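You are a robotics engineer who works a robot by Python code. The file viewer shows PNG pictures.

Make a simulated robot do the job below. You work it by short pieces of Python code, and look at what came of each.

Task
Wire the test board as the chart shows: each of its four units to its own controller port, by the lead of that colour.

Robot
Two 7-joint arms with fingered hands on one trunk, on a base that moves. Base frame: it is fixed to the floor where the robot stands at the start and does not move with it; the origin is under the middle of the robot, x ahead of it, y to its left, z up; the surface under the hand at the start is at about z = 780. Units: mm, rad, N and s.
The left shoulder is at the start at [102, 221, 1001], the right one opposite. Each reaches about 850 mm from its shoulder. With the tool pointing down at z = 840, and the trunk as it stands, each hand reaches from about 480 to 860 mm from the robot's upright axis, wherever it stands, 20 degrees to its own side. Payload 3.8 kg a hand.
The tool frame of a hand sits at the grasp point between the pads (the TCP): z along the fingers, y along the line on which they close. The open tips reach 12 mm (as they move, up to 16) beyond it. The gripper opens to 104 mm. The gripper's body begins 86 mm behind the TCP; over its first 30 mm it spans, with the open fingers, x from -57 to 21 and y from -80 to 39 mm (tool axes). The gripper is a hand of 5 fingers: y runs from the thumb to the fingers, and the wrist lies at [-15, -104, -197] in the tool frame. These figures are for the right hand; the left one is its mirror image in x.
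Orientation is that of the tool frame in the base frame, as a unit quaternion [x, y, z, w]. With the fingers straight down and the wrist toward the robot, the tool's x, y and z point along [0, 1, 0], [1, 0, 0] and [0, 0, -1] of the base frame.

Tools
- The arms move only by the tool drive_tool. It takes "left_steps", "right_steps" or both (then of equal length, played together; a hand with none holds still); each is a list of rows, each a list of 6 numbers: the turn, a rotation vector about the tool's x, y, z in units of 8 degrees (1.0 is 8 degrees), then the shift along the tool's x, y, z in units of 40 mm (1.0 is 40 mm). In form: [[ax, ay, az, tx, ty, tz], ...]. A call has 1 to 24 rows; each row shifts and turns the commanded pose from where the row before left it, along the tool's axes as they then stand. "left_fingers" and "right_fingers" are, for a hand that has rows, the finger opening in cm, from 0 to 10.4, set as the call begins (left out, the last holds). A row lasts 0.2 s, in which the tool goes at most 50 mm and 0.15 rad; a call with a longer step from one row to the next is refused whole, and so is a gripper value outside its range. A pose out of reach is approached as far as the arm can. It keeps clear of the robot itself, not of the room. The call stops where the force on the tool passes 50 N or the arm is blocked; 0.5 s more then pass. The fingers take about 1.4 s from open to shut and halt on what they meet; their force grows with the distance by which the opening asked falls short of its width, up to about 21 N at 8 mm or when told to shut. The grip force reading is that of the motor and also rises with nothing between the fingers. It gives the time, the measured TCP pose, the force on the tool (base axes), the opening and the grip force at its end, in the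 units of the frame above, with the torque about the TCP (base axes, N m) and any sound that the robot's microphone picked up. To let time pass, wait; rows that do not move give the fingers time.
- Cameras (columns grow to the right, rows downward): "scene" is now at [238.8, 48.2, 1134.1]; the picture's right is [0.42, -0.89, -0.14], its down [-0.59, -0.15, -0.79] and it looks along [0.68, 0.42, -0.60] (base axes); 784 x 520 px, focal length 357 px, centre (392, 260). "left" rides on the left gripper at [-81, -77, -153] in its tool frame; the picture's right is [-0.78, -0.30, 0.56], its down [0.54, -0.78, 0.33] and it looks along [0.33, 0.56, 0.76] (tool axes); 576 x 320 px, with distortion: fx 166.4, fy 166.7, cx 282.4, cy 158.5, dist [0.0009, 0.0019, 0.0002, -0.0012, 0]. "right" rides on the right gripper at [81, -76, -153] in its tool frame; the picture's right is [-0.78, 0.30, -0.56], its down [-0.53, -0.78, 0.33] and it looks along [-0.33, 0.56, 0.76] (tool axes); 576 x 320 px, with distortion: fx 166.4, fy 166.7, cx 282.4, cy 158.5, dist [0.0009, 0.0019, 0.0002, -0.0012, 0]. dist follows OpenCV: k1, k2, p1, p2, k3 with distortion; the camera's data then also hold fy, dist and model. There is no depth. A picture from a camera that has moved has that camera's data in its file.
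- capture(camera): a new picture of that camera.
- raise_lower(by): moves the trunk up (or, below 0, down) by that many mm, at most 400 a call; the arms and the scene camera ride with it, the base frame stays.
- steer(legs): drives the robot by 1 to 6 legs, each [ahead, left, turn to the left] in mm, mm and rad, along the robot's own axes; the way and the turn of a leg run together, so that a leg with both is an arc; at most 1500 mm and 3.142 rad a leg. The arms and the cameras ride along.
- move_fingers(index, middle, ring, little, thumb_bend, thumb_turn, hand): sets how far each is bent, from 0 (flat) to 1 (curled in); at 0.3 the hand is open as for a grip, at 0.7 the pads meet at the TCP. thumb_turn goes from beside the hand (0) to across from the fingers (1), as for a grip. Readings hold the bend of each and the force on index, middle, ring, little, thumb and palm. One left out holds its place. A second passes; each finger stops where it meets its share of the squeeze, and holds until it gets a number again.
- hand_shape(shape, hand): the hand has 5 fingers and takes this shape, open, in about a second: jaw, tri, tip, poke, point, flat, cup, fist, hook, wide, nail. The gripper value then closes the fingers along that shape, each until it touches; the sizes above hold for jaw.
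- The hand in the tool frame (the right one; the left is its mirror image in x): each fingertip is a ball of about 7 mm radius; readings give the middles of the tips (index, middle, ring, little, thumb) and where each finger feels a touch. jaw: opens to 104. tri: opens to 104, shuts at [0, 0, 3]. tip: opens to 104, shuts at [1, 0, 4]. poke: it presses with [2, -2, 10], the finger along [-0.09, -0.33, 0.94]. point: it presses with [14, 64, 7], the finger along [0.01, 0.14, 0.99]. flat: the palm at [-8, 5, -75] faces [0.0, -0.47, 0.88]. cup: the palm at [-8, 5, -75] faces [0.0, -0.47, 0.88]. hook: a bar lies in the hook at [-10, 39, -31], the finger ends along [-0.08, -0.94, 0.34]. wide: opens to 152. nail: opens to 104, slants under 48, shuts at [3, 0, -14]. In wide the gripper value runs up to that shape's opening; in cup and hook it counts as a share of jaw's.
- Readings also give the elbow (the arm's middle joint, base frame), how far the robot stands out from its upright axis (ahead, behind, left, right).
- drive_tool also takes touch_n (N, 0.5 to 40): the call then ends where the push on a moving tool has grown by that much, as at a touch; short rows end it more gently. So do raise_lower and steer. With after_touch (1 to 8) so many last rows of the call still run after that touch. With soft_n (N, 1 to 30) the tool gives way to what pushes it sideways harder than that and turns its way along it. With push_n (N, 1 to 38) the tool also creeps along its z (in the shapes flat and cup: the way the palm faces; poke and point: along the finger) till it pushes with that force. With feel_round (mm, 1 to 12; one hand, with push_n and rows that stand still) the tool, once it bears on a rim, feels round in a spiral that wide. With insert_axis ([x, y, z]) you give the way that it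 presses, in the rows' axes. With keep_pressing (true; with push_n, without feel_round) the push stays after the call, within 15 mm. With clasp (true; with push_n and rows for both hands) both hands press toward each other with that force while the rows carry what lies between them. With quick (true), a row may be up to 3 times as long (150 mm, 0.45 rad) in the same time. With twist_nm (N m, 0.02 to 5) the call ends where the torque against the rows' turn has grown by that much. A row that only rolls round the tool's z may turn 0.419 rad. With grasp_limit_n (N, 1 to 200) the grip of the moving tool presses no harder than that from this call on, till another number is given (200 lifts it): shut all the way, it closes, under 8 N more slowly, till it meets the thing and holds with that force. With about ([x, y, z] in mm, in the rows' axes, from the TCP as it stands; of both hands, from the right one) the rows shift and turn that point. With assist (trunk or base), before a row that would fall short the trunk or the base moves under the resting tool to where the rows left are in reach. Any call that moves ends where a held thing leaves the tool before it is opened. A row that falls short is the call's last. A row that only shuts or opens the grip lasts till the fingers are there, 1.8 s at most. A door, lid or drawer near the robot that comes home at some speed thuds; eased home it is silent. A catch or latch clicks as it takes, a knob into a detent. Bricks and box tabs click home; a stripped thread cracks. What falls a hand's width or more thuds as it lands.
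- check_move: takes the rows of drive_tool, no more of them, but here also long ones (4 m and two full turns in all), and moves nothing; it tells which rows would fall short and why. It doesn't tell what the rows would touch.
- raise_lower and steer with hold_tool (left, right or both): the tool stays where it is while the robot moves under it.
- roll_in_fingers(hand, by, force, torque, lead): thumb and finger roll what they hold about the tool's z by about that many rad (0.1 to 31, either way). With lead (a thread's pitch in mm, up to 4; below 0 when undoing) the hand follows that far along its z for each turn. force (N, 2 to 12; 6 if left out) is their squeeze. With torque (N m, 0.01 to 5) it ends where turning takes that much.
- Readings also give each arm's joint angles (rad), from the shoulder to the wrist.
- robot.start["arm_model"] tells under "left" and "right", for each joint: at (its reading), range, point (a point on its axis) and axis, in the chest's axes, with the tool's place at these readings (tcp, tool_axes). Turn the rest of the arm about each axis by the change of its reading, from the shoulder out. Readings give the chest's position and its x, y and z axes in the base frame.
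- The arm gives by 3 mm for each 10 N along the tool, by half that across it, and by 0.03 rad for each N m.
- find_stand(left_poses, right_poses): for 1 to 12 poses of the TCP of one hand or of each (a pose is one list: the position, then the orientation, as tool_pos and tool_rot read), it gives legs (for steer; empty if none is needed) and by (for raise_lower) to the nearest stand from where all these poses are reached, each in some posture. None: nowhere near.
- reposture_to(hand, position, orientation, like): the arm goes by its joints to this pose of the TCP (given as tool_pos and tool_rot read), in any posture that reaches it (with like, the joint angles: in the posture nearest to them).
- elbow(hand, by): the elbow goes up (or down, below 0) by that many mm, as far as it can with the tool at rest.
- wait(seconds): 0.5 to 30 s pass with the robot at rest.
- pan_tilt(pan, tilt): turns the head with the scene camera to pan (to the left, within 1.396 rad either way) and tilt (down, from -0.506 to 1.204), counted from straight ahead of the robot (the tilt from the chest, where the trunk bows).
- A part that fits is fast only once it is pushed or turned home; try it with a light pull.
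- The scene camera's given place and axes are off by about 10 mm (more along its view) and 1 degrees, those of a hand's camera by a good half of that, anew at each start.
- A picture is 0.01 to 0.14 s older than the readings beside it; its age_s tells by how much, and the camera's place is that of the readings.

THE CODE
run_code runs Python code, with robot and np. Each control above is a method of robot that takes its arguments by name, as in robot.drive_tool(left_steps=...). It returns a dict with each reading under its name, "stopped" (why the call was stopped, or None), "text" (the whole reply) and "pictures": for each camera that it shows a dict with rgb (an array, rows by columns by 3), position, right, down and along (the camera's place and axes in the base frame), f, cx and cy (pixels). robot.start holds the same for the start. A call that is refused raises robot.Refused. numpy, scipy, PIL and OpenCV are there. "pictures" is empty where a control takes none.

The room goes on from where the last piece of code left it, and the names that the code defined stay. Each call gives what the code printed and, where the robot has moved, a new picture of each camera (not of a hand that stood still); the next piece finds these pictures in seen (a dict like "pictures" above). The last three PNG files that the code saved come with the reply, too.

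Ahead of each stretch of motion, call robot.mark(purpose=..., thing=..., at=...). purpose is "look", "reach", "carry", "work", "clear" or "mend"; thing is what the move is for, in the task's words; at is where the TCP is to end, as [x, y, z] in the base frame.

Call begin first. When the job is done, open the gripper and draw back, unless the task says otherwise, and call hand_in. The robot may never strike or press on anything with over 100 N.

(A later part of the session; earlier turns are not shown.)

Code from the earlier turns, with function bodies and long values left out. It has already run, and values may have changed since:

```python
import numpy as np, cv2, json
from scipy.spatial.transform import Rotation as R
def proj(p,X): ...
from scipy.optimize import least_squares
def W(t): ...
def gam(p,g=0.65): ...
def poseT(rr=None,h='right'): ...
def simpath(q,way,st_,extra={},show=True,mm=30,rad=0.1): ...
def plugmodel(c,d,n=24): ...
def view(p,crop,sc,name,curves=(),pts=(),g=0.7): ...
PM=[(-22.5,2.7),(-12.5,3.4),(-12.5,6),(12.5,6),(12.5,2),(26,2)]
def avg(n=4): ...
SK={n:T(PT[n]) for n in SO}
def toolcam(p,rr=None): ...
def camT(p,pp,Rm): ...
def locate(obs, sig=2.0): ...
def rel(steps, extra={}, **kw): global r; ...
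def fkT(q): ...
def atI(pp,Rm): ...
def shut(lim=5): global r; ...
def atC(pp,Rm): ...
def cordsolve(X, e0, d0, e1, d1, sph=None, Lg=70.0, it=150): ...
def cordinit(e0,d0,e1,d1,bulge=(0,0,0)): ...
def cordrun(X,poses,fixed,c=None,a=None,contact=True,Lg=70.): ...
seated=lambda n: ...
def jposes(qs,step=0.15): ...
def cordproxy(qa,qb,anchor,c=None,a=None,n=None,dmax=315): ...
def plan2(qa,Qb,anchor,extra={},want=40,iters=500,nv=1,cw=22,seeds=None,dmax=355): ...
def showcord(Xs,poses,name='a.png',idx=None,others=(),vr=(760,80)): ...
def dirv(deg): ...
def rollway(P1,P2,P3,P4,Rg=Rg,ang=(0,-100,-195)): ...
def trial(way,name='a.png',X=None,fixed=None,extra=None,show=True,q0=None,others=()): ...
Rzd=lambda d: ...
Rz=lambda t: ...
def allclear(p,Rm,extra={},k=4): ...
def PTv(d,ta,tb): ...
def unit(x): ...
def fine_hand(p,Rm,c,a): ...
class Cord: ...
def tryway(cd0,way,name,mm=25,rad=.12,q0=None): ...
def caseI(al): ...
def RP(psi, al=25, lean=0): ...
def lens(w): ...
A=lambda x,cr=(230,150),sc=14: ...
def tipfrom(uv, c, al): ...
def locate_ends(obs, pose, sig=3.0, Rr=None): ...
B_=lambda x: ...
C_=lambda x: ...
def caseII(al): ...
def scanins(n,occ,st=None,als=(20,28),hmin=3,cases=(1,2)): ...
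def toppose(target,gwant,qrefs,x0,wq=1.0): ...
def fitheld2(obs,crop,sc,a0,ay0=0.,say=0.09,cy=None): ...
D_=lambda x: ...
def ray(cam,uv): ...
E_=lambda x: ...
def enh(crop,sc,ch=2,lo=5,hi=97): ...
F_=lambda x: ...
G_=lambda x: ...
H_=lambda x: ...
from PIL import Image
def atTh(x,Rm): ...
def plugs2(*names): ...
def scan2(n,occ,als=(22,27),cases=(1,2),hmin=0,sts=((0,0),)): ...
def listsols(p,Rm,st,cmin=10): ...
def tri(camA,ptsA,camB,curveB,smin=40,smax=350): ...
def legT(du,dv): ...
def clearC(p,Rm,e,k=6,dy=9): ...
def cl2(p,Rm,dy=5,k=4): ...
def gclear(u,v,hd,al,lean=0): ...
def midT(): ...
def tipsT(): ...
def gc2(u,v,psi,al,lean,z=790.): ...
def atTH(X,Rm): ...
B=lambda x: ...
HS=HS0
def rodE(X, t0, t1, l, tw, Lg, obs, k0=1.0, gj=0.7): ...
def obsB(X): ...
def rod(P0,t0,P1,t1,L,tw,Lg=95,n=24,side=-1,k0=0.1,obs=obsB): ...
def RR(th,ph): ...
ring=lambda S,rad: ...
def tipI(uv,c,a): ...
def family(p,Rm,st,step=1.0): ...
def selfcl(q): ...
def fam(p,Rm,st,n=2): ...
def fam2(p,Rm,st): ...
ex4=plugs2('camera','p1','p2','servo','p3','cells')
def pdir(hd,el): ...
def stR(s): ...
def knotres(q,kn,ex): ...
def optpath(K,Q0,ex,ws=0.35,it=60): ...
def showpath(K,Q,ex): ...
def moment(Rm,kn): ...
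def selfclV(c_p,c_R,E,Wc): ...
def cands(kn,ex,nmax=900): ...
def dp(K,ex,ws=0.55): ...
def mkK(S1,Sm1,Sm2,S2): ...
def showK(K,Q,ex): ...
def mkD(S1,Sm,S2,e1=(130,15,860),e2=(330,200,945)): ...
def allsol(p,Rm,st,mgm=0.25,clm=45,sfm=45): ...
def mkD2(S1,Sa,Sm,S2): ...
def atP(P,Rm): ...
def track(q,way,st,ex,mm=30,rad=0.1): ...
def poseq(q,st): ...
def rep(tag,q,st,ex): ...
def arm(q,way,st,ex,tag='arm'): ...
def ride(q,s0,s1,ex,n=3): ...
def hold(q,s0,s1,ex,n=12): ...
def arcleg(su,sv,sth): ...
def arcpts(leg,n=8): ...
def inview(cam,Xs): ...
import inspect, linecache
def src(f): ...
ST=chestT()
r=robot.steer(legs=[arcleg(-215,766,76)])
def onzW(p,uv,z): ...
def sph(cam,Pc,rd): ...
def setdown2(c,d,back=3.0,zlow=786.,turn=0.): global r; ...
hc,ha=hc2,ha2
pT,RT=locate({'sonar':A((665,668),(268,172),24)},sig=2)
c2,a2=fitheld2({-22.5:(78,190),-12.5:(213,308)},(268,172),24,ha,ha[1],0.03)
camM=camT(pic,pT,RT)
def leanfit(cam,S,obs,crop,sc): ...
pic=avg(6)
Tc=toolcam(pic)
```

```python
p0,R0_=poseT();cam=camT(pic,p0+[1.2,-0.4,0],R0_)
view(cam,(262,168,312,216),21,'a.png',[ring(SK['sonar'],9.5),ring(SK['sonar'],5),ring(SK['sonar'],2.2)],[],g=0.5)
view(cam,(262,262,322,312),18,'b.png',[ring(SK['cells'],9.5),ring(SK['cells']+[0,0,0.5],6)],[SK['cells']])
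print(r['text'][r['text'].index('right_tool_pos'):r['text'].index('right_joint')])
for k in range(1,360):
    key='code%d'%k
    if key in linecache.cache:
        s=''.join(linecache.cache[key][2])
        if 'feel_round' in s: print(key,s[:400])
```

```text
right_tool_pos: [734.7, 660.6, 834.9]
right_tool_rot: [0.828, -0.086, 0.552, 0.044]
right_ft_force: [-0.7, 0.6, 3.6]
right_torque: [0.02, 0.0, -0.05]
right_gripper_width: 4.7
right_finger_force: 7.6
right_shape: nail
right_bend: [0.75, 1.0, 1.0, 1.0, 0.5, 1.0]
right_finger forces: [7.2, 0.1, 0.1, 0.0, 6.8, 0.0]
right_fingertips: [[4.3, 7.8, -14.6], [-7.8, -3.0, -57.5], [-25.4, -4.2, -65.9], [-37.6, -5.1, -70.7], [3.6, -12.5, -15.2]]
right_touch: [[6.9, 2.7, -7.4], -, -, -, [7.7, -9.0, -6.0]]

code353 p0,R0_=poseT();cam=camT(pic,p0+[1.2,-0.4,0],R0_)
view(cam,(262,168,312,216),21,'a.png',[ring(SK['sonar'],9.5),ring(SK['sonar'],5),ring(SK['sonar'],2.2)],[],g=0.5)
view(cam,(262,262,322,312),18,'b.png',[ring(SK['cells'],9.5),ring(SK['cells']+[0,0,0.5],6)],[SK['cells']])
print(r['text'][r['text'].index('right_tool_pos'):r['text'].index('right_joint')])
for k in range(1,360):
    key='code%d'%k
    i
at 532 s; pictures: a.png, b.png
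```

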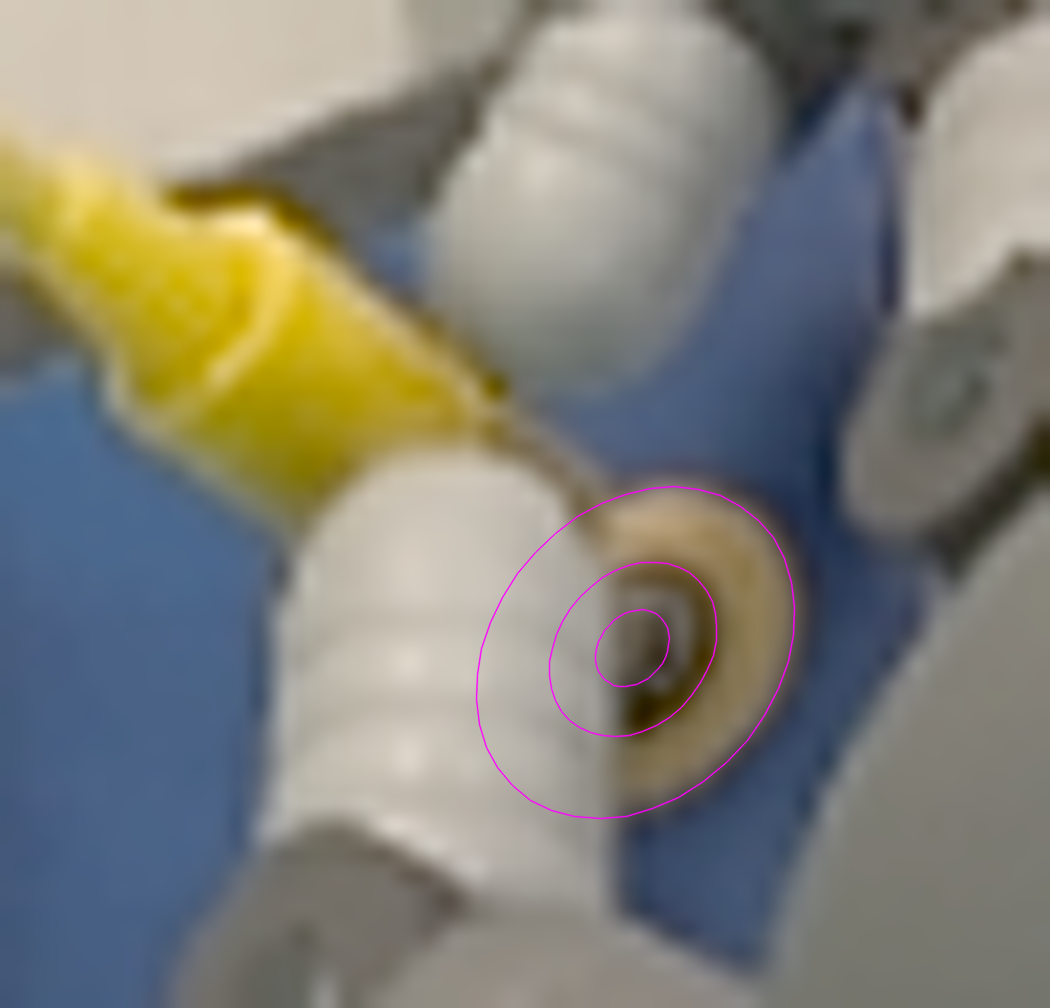

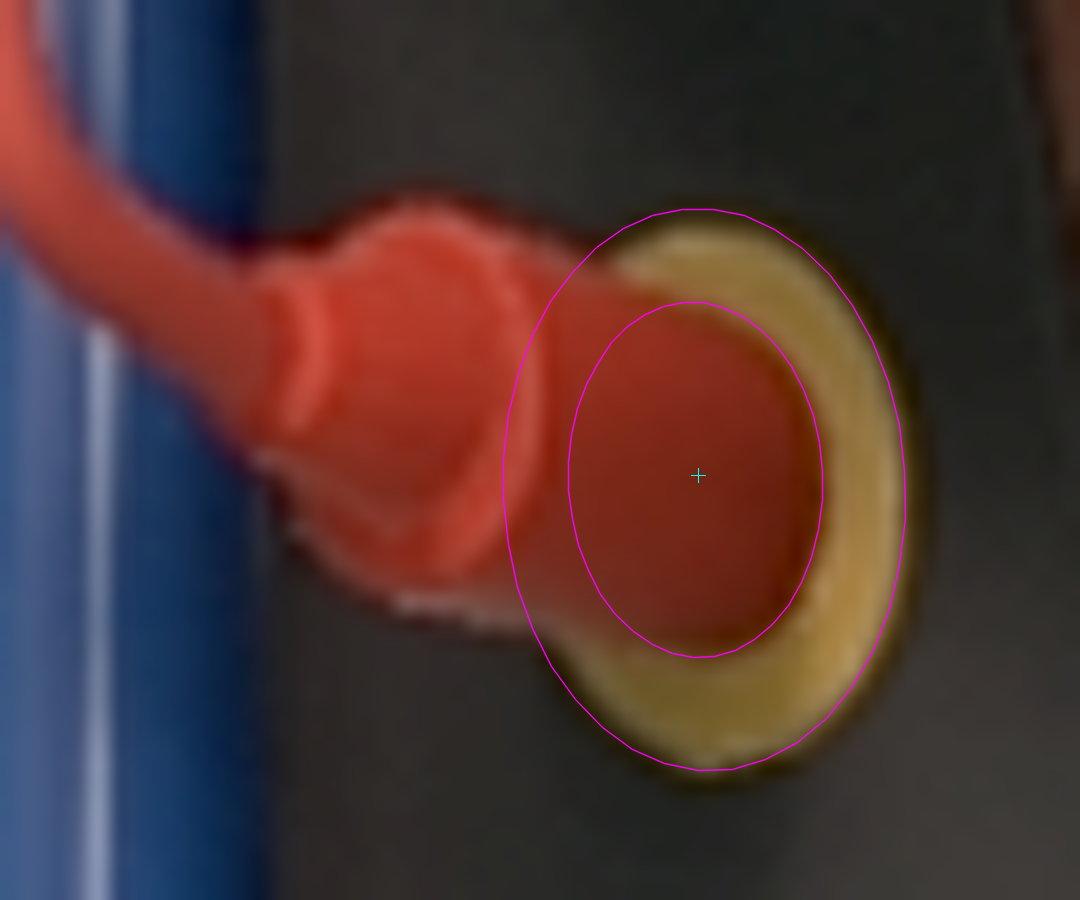

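```python
pT,RT=p0+[1.2,-0.4,0],R0_
obs={-22.5:(50,203),-12.5:(195,315)}
leanfit(cam,SK['sonar'],obs,(262,168),21)
c2,a2=fitheld2(obs,(262,168),21,ha,ha[1],0.06)
print('tip',pT+RT@(c2+26*a2)-SK['sonar'],'centre',pT+RT@c2-SK['sonar'],RT@a2)
view(cam,(255,162,312,216),19,'a.png',[ring(SK['sonar'],9.5),ring(SK['sonar'],2.2)]+[pT+x@RT.T for x in plugmodel(c2,a2)],[],g=0.8)
view(cam,(255,162,312,216),19,'b.png',[],[],g=1.0)
```

```text
lean [0.134, -0.035] depth 1.9 res [ 0.3  0.3 -0.3 -0.4  0.9 -0.2]
centre [ 6.22 -2.75 -6.61] axis [-0.975, -0.001, 0.224] alpha 12.9 tip [-18.64  -2.78  -0.89] cost 0.5
tip [-0.76  1.99 -2.5 ] centre [ 3.11 -0.21 23.12] [-0.15  0.08 -0.99]
at 532 s; pictures: a.png, b.png
```

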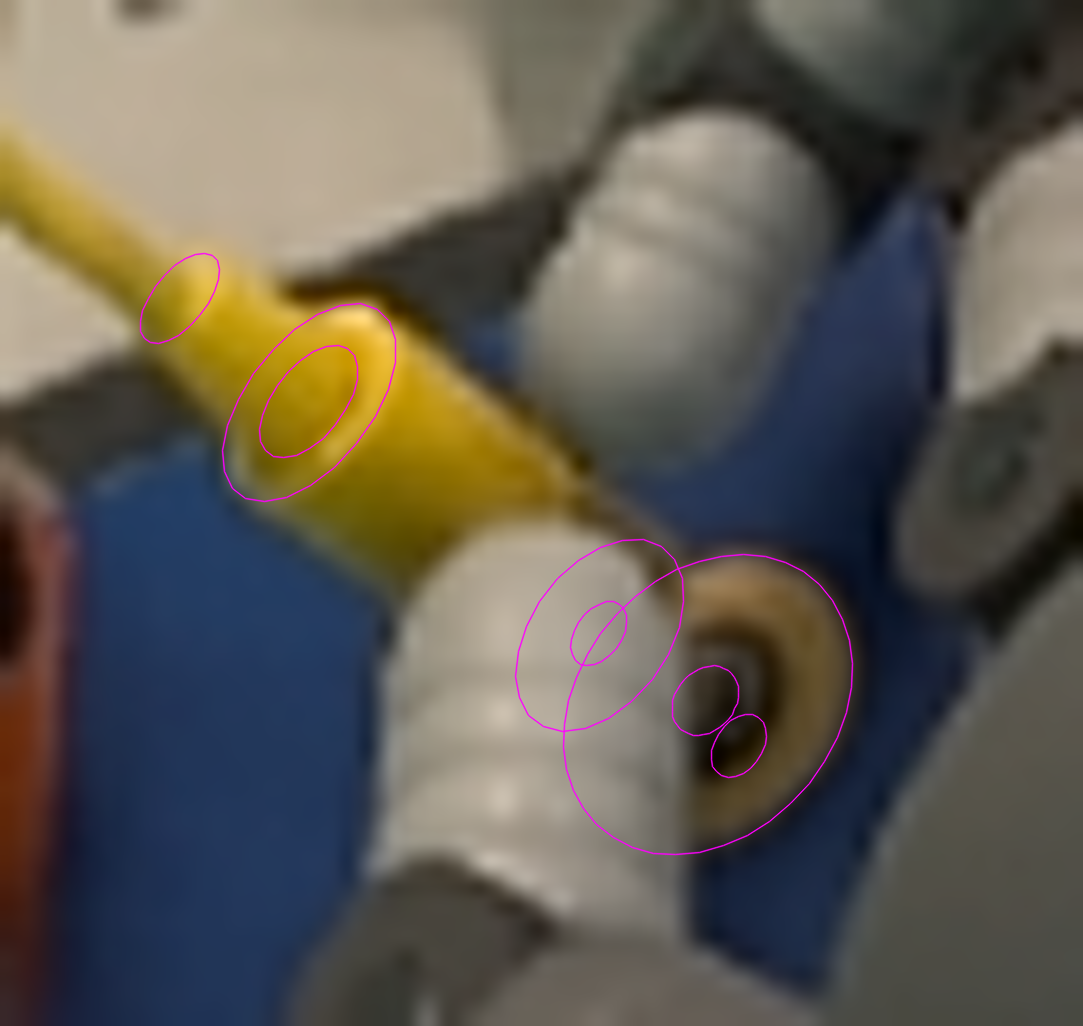

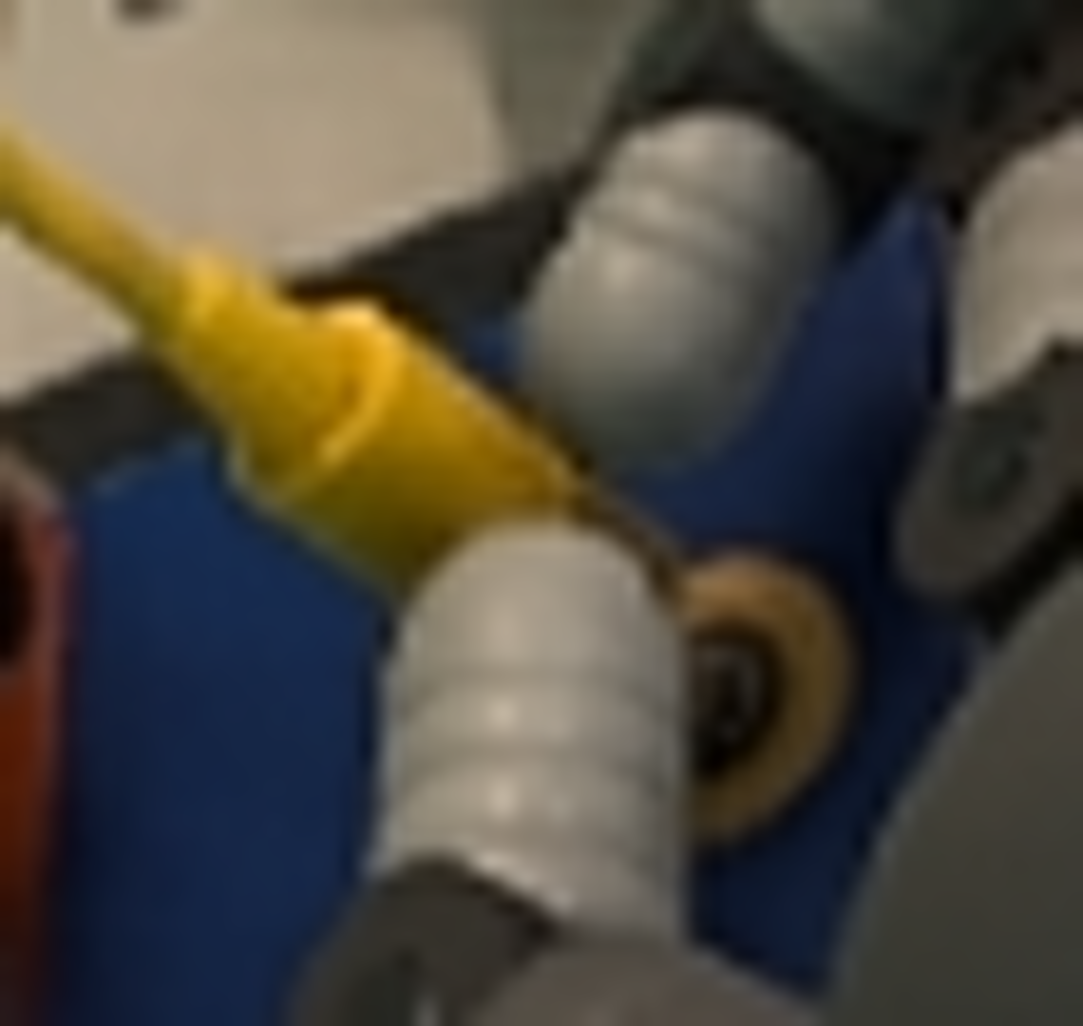

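```python
idx=[k for k in range(1,360) if 'code%d'%k in linecache.cache and "'mend'" in ''.join(linecache.cache['code%d'%k][2])]
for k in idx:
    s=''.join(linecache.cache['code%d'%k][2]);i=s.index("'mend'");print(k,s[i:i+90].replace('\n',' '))
ks2=[k for k in range(1,360) if 'code%d'%k in linecache.cache and "'p2'" in ''.join(linecache.cache['code%d'%k][2]) and 'rel(' in ''.join(linecache.cache['code%d'%k][2])]
print(ks2)
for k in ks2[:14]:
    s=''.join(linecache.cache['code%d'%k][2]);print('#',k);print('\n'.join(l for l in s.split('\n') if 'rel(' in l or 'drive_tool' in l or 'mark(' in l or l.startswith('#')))
```

```text
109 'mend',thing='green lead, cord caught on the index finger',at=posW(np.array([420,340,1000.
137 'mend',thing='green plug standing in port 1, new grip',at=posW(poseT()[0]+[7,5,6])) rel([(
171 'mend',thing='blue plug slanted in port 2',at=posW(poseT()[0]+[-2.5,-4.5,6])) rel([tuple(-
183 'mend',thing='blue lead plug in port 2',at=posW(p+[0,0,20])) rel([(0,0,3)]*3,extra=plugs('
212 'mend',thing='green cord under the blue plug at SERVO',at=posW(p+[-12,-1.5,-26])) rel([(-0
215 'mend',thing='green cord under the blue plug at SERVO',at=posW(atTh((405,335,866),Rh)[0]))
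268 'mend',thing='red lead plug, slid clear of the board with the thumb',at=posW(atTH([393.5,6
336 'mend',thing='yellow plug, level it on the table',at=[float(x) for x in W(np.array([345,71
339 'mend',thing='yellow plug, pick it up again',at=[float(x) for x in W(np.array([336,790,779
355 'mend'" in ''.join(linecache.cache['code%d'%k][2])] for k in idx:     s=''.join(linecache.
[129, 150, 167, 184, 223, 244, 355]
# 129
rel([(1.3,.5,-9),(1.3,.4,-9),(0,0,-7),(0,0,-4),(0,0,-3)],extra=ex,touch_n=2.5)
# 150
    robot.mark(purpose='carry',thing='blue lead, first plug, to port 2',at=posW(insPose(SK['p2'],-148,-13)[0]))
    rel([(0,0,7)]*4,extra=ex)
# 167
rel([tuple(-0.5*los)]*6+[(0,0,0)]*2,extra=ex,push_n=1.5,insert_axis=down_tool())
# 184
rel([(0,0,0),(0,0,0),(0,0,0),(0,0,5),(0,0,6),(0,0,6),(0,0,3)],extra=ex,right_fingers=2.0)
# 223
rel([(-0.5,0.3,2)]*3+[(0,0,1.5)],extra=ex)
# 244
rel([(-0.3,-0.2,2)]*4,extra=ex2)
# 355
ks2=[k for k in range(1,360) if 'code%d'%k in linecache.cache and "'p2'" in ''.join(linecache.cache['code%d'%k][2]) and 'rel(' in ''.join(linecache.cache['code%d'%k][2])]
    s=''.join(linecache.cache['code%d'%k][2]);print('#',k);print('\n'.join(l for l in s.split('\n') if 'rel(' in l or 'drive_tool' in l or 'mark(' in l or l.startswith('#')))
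at 532 s; pictures: none, as the robot has not moved
```

```python
pT,RT=p0+[1.2,-0.4,0],R0_
tipW=SK['sonar']+[0,0,-1.5];up=unit(np.array([0.14,-0.03,1]));ax=np.cross(up,[0,0,1.]);ang=np.arcsin(np.linalg.norm(ax));ax=unit(ax);print(ax,np.degrees(ang))
q0=np.array(r['right_joint angles'])
for f in (0,0.5,0.75,1.0):
    Q=R.from_rotvec(ax*ang*f).as_matrix();pn=tipW+Q@(pT-tipW);Rn=Q@RT
    print(f,allclear(pn,Rn,ex4,5));print('      ',allclear(pn-[0,0,3],Rn,ex4,4))
    simpath(q0,[(pn-[1.2,-0.4,0],Rn)],ST,ex4)
print(HS.round(0).tolist())
Image.fromarray(cv2.resize(gam(pic,0.6),None,fx=2.5,fy=2.5,interpolation=cv2.INTER_CUBIC)).save('a.png')
```

```text
[-0.21 -0.98  0.  ] 8.148129455163232
0 [(9.6, 'board', 9), (12.1, 'pl_cells', 4), (12.7, 'rl_cells', 4), (12.8, 'scanbody', 15), (14.5, 'fcells', 3)]
       [(6.9, 'board', 9), (10.8, 'pl_cells', 4), (12.7, 'rl_cells', 4), (12.8, 'scanbody', 15)]
   -> [433.89 601.77 834.9 ] q [-0.83, 1.75, -0.5, 1.79, -2.16, 1.44, 1.34] elbow [ 298.35  713.37 1224.5 ] arm 67 (end 67) hand 10 ('board', 9) err 0.0
0.5 [(8.5, 'board', 9), (11.2, 'scanbody', 15), (12.6, 'pl_cells', 4), (14.0, 'table', 8), (14.4, 'rl_cells', 4)]
       [(6.0, 'board', 9), (11.0, 'table', 8), (11.2, 'scanbody', 15), (11.7, 'pl_cells', 4)]
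   -> [432.75 602.01 835.31] q [-0.85, 1.66, -0.43, 1.76, -2.24, 1.54, 1.36] elbow [ 296.01  696.22 1209.25] arm 53 (end 53) hand 9 ('board', 9) err 0.0
0.75 [(8.0, 'board', 9), (10.6, 'scanbody', 15), (12.0, 'table', 8), (13.0, 'pl_cells', 4), (15.3, 'rl_cells', 4)]
       [(5.6, 'board', 9), (9.0, 'table', 8), (10.6, 'scanbody', 15), (12.3, 'pl_cells', 4)]
   -> [432.16 602.14 835.48] q [-0.85, 1.61, -0.4, 1.75, -2.28, 1.6, 1.37] elbow [ 293.73  685.79 1200.63] arm 42 (end 42) hand 9 ('board', 9) err 0.0
1.0 [(7.5, 'board', 9), (10.0, 'scanbody', 15), (10.0, 'table', 8), (13.5, 'pl_cells', 4), (16.2, 'rl_cells', 4)]
       [(5.2, 'board', 9), (7.0, 'table', 8), (10.0, 'scanbody', 15), (12.9, 'pl_cells', 4)]
   -> [431.57 602.26 835.63] q [-0.85, 1.56, -0.37, 1.73, -2.34, 1.66, 1.37] elbow [ 290.57  674.69 1191.35] arm 31 (end 31) hand 8 ('board', 9) err 0.0
[[4.0, 31.0, -18.0, 8.0], [5.0, 47.0, -35.0, 10.0], [6.0, 26.0, -78.0, 13.0], [3.0, -38.0, -16.0, 8.0], [0.0, -50.0, -55.0, 11.0], [0.0, -38.0, -90.0, 21.0], [-11.0, 24.0, -32.0, 9.0], [-29.0, 22.0, -37.0, 9.0], [-47.0, 20.0, -48.0, 8.0], [-10.0, 2.0, -30.0, 8.0], [-27.0, 0.0, -39.0, 8.0], [-42.0, 0.0, -46.0, 8.0], [-44.0, 16.0, -82.0, 14.0], [-15.0, 5.0, -95.0, 22.0], [-40.0, -20.0, -100.0, 18.0], [-15.0, -45.0, -125.0, 34.0], [-15.0, -71.0, -153.0, 38.0], [86.0, -83.0, -163.0, 21.0], [45.0, -80.0, -165.0, 10.0], [20.0, -80.0, -165.0, 10.0], [-15.0, -104.0, -197.0, 48.0]]
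at 532 s; pictures: a.png
```

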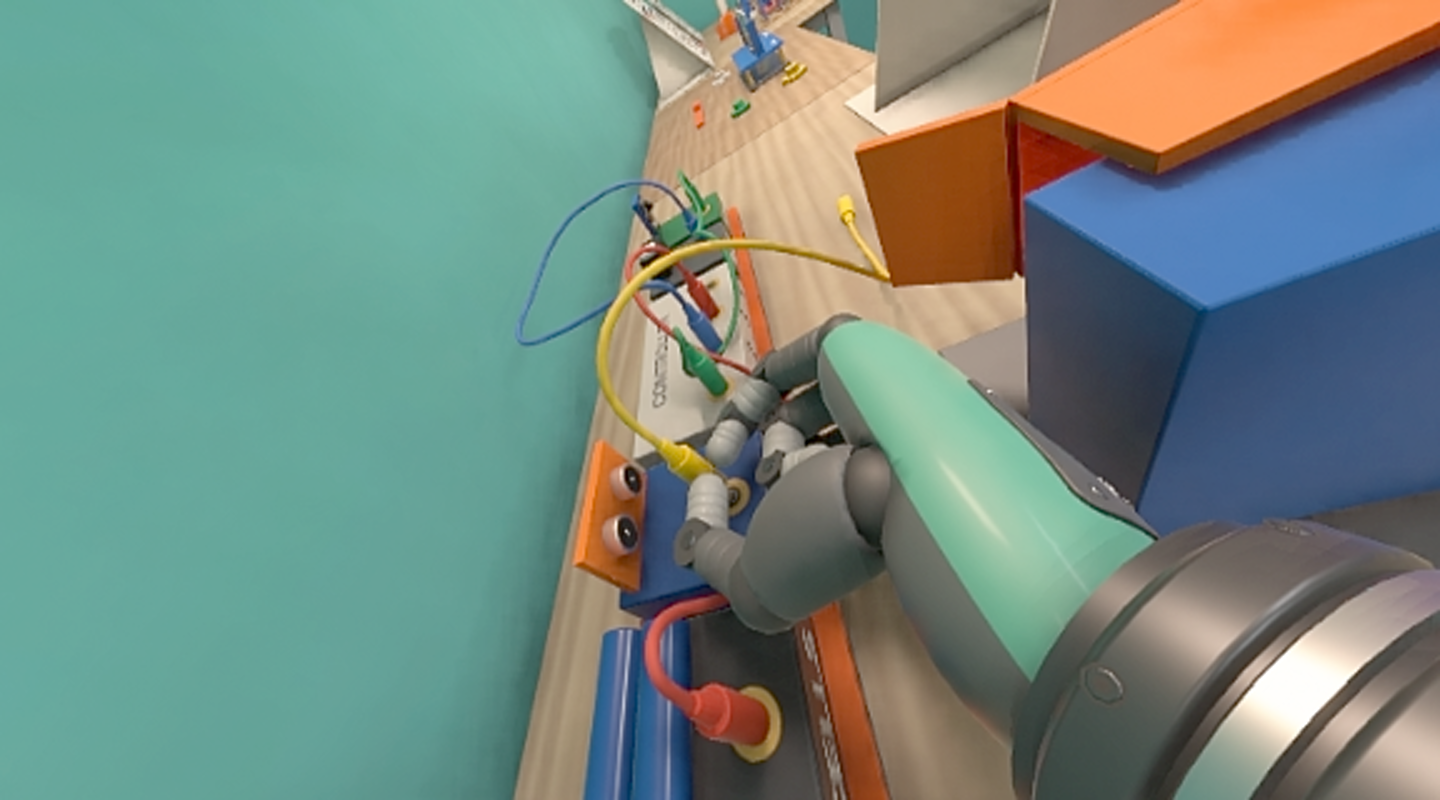

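```python
import re
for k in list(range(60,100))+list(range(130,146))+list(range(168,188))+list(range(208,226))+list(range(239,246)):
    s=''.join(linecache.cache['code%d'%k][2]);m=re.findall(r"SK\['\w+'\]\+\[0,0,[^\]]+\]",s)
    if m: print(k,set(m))
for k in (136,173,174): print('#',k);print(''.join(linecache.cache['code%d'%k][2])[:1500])
print(PM)
```

```text
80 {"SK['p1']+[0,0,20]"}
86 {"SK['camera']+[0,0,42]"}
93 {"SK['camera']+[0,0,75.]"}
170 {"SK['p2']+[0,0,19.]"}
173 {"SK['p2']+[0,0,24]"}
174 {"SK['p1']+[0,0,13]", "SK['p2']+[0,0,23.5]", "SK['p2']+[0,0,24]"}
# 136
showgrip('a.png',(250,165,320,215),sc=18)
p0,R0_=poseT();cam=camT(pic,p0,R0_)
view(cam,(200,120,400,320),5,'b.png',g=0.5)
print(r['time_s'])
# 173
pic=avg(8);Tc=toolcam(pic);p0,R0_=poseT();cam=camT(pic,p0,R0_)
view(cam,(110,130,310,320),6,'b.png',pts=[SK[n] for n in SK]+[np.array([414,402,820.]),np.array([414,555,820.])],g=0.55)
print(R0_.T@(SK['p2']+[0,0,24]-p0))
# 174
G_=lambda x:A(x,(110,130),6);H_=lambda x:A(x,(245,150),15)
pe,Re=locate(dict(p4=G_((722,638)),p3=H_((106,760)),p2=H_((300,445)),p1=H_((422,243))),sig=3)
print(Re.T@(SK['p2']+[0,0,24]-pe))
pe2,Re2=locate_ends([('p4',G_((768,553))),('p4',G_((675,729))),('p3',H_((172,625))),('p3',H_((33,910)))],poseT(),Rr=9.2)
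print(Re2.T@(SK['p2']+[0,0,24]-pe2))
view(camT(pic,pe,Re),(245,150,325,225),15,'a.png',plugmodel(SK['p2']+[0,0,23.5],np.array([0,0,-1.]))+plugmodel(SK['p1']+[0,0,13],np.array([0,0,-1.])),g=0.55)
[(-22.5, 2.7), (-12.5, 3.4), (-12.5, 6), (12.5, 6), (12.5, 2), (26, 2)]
at 532 s; pictures: none, as the robot has not moved
```

```python
rel([(-0.7,0.1,0.4),(-0.8,0.1,0.2),(-0.8,0.1,0),(-0.6,0,0),(0,0,0),(0,0,0),(0,0,0)],ex4);tipsT()
print([ (k,v) for k,v in r.items() if 'mean' in k])
pic=avg(6);Tc=toolcam(pic);p0,R0_=poseT();cam=camT(pic,p0+[1.2,-0.4,0],R0_)
view(cam,(255,162,312,216),19,'a.png',[ring(SK['sonar'],9.5),ring(SK['sonar'],2.2)]+plugmodel(SK['sonar']+[0,0,23.3],[0,0,-1.]),[],g=0.6)
```

```text
stop: stopped in row 7 (right hand): the held thing left the tool; the commanded pose is now the measured one t 534.3 tcpT [432.36 602.27 834.4 ] z-axis [0.86, -0.34, -0.39] F [-1.16  1.35 -0.4 ] w 0.1 grip 7.6 [0.0, 0.0, 0.0, 0.0, 0.0, 0.0]
   q [-0.826, 1.751, -0.503, 1.798, -2.159, 1.442, 1.344] elbow [ 300.75  711.96 1222.1 ] armcl 67 hand 11 ('scanbody', 15) chest [-217.44  756.05 1224.  ]
   ['stops so far: 1', 'stopped in row 7 (right hand): the held thing left the tool; the commanded pose is now the measured one']
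   moved [-1.53  0.5  -0.5 ] tip z 811.1 touch None
   index [422.03 602.41 848.03] thumb [422.13 611.78 842.72] touch []
[('left_mean force', [-0.14, -0.14, 0.17]), ('right_mean force', [-2.01, 0.19, 0.56])]
at 535 s; pictures: scene, right, a.png
```

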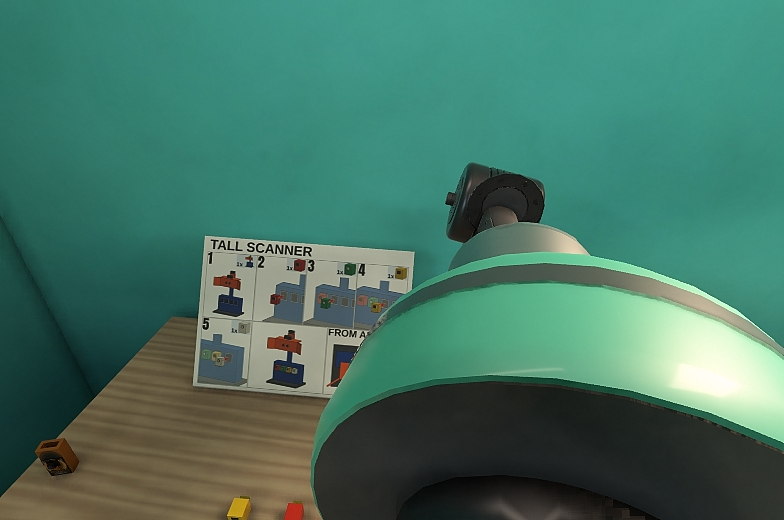

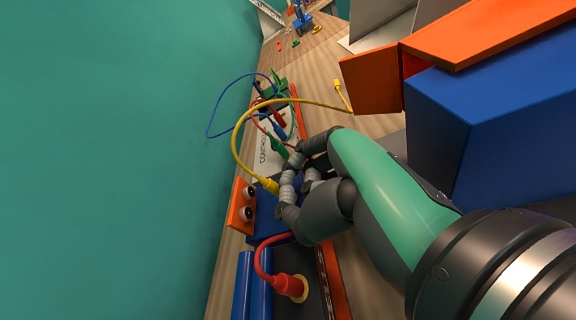

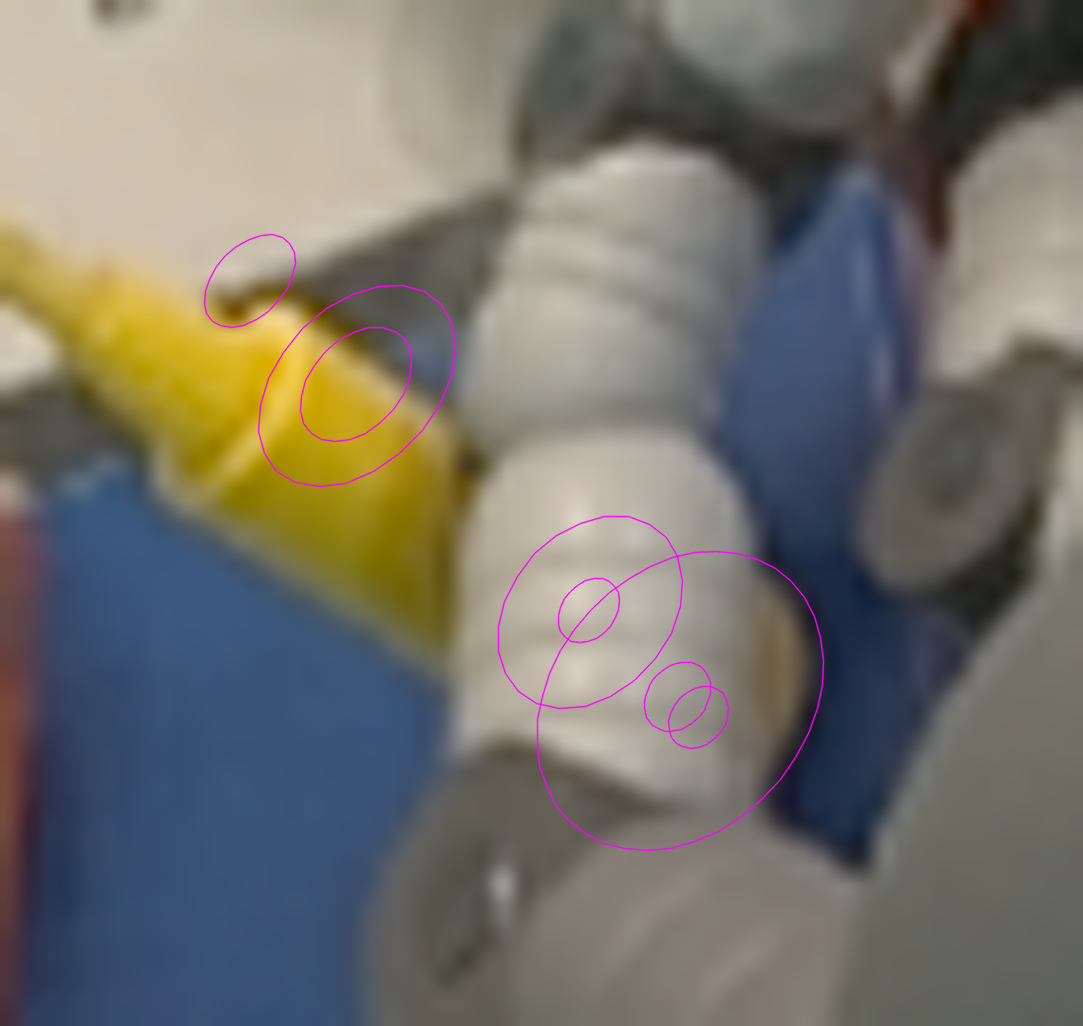

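```python
robot.mark(purpose='mend',thing='yellow plug standing in SONAR, new grip',at=[float(x) for x in W(poseT()[0]+[6,0,17])])
rel([(0,0,0),(0,0,0),(0,0,0),(0,0,0),(0,0,3),(0,0,4),(0,0,3)],ex4,right_fingers=2.2);tipsT()
pic=avg(6);Tc=toolcam(pic);p0,R0_=poseT();cam=camT(pic,p0+[1.2,-0.4,0],R0_)
view(cam,(255,162,315,222),18,'a.png',[ring(SK['sonar'],9.5),ring(SK['sonar'],2.2)]+plugmodel(SK['sonar']+[0,0,23.3],[0,0,-1.]),[],g=0.6)
```

```text
stop: None t 537.0 tcpT [432.14 602.72 843.7 ] z-axis [0.86, -0.34, -0.39] F [-0.22 -0.06 -0.3 ] w 21.9 grip 0.0 [0.0, 0.1, 0.0, 0.1, 0.1, 0.0]
   q [-0.808, 1.808, -0.55, 1.829, -2.122, 1.405, 1.365] elbow [ 300.99  725.26 1236.6 ] armcl 72 hand 11 ('scanbody', 15) chest [-217.35  756.03 1224.1 ]
   ['stops so far: 1']
   moved [-0.22  0.45  9.3 ] tip z 820.4 touch None
   index [415.27 589.82 851.89] thumb [428.38 625.38 852.77] touch []
at 537 s; pictures: scene, right, a.png
```

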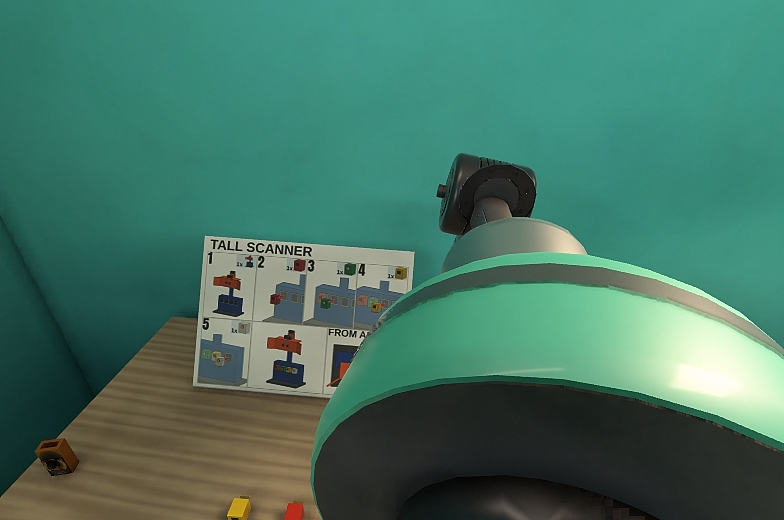

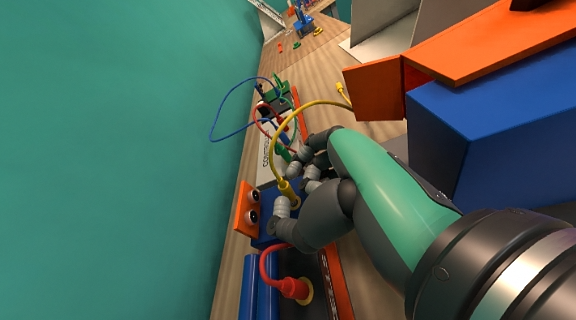

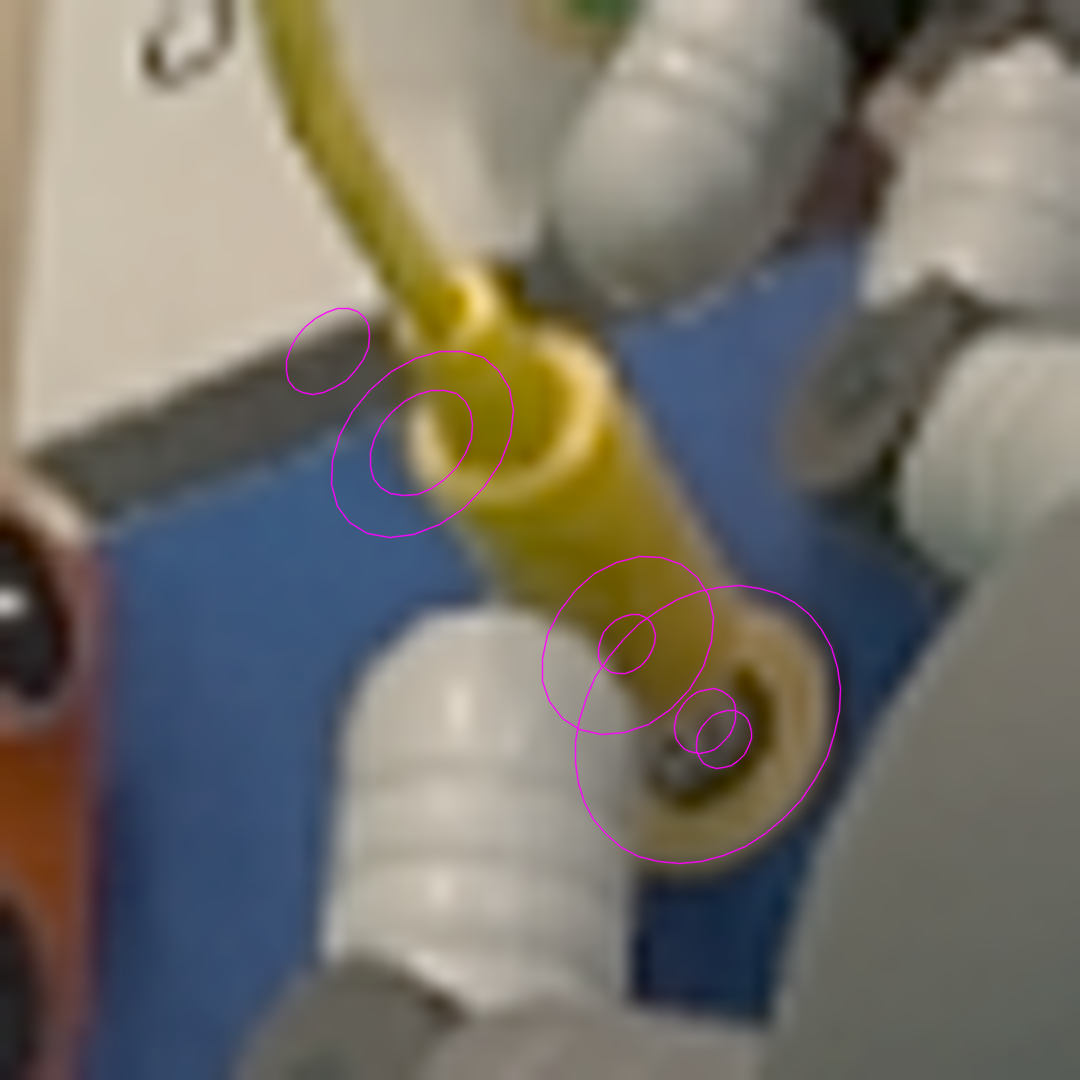

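```python
view(cam,(262,262,322,312),18,'b.png',[ring(SK['cells'],9.5),ring(SK['cells']+[0,0,0.5],6)],[SK['cells']])
pT,RT=locate({'sonar':A((703,736),(255,162),18)},sig=2);cam=camT(pic,pT,RT)
def leanfit2(cam,S,obs,crop,sc,d0=2.6,sd=0.6):
    def f(x):
        a=unit(np.array([x[0],x[1],1.]));return np.r_[np.ravel([(proj(cam,S+a*(26-s_-x[2]))-A(uv,crop,sc))/0.3 for s_,uv in obs.items()]),(x[2]-d0)/sd]
    o=least_squares(f,[0,0,2.]);print('lean',o.x[:2].round(3).tolist(),'depth %.1f'%o.x[2],'res',o.fun.round(1));return unit(np.r_[o.x[:2],1]),o.x[2]
up,dep=leanfit2(cam,SK['sonar'],{-22.5:(450,310),-12.5:(512,418)},(255,162),18)
view(cam,(255,162,315,222),18,'a.png',[ring(SK['sonar'],9.5)]+plugmodel(SK['sonar']+up*(26-dep),-up),[],g=0.6)
rl=SK['sonar']+up*(26-dep+12.5+6);mid=np.array([2.8,-2.2,-14.4])
print('relief point',rl,'pinch now',pT+RT@mid,'move',rl-(pT+RT@mid))
```

```text
shift [ 0.58 -0.89  0.82 -0.07 -0.05  0.  ] res [-0.03 -0.03]
lean [-0.167, -0.027] depth 2.6 res [-0.1  0.2  0.1 -0.3  0. ]
relief point [422.61 604.24 861.41] pinch now [422.19 608.27 852.75] move [ 0.41 -4.02  8.67]
at 537 s; pictures: b.png, a.png
```

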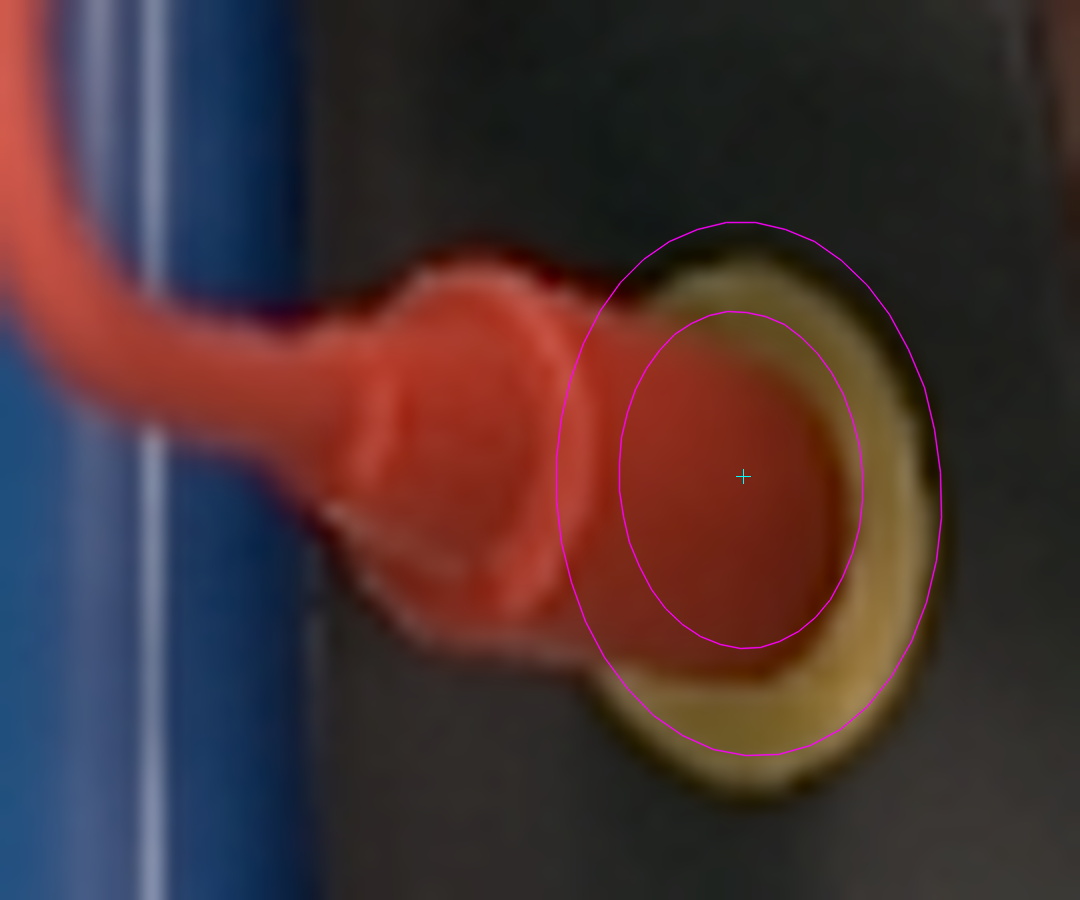

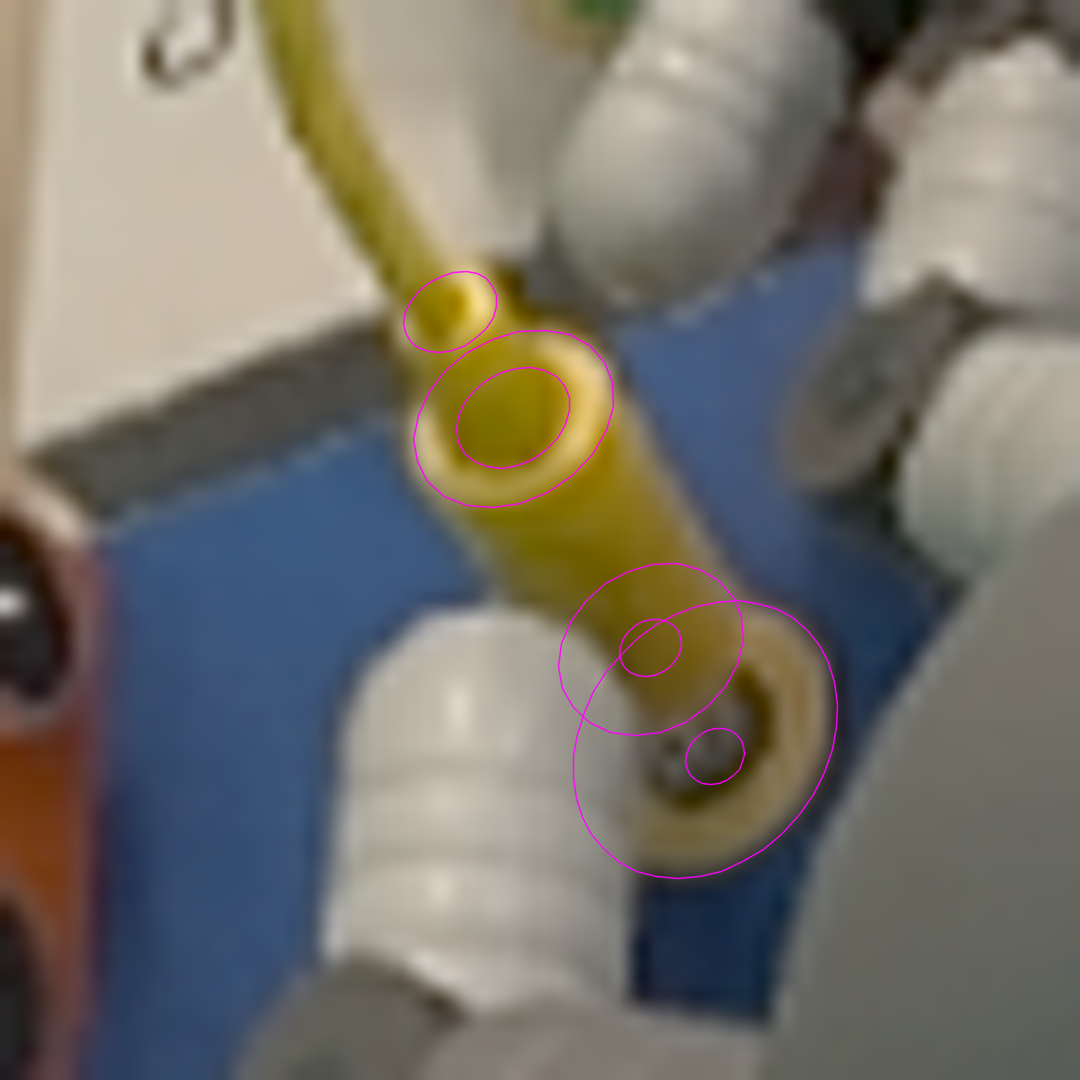

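```python
pT,RT=locate({'sonar':A((703,736),(255,162),18),'cells':A((738,513),(262,262),18)},sig=2);cam=camT(pic,pT,RT);off=pT-p0
up,dep=leanfit2(cam,SK['sonar'],{-22.5:(450,310),-12.5:(512,418)},(255,162),18)
rl=SK['sonar']+up*(26-dep+12.5+6);zh=unit(RT[:,2]*[1,1,0]);mv=rl-(pT+RT@mid)-0.8*zh;print(mv)
rel([(mv[0]/3,mv[1]/3,mv[2]/3)]*3,ex4)
rel([(0,0,0)]*5,ex4,right_fingers=0,grasp_limit_n=7);tipsT()
pic=avg(6);Tc=toolcam(pic);p0,R0_=poseT();cam=camT(pic,p0+off,R0_);ft=np.array(r['right_fingertips'])
view(cam,(255,162,315,222),18,'a.png',[ring(SK['sonar'],9.5)]+plugmodel(SK['sonar']+up*(26-dep),-up),[p0+off+R0_@ft[0],p0+off+R0_@ft[4]],g=0.6)
view(cam,(262,262,322,312),18,'b.png',[ring(SK['cells'],9.5),ring(SK['cells']+[0,0,0.5],6)],[SK['cells']])
```

```text
shift [ 0.99 -1.67 -0.25 -0.26 -0.1   0.55] res [-0.08  0.08  0.04 -0.07]
lean [-0.172, -0.024] depth 2.6 res [-0.   0.2  0.1 -0.2  0. ]
[-0.9  -2.82  9.72]
stop: None t 537.8 tcpT [431.97 600.81 853.6 ] z-axis [0.86, -0.33, -0.39] F [-0.11 -1.1  -0.6 ] w 21.9 grip 0.0 [0.1, 0.0, 0.1, 0.0, 0.0, 0.1]
   q [-0.787, 1.864, -0.602, 1.862, -2.093, 1.367, 1.388] elbow [ 298.06  737.95 1248.3 ] armcl 73 hand 12 ('scanbody', 15) chest [-217.36  755.93 1224.1 ]
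   ['stops so far: 1']
   moved [-0.17 -1.9   9.9 ] tip z 830.3 touch None
stop: None t 539.8 tcpT [431.72 600.56 853.9 ] z-axis [0.86, -0.34, -0.39] F [0.63 0.08 1.3 ] w 3.2 grip 3.4 [3.3, 0.0, 0.0, 0.0, 2.8, 0.0]
   q [-0.787, 1.866, -0.602, 1.864, -2.091, 1.367, 1.388] elbow [ 299.09  736.94 1246.2 ] armcl 74 hand 12 ('scanbody', 15) chest [-217.36  755.93 1224.1 ]
   ['stops so far: 1']
   moved [-0.25 -0.26  0.3 ] tip z 830.6 touch [[1.0, 1.3, -11.0], None, None, None, [-0.1, -5.5, -11.7]]
   index [418.98 599.   862.39] thumb [423.52 616.69 862.52] touch [[422.1, 602.9, 859.1], None, None, None, [423.7, 609.6, 858.5]]
at 540 s; pictures: scene, right, a.png, b.png
```

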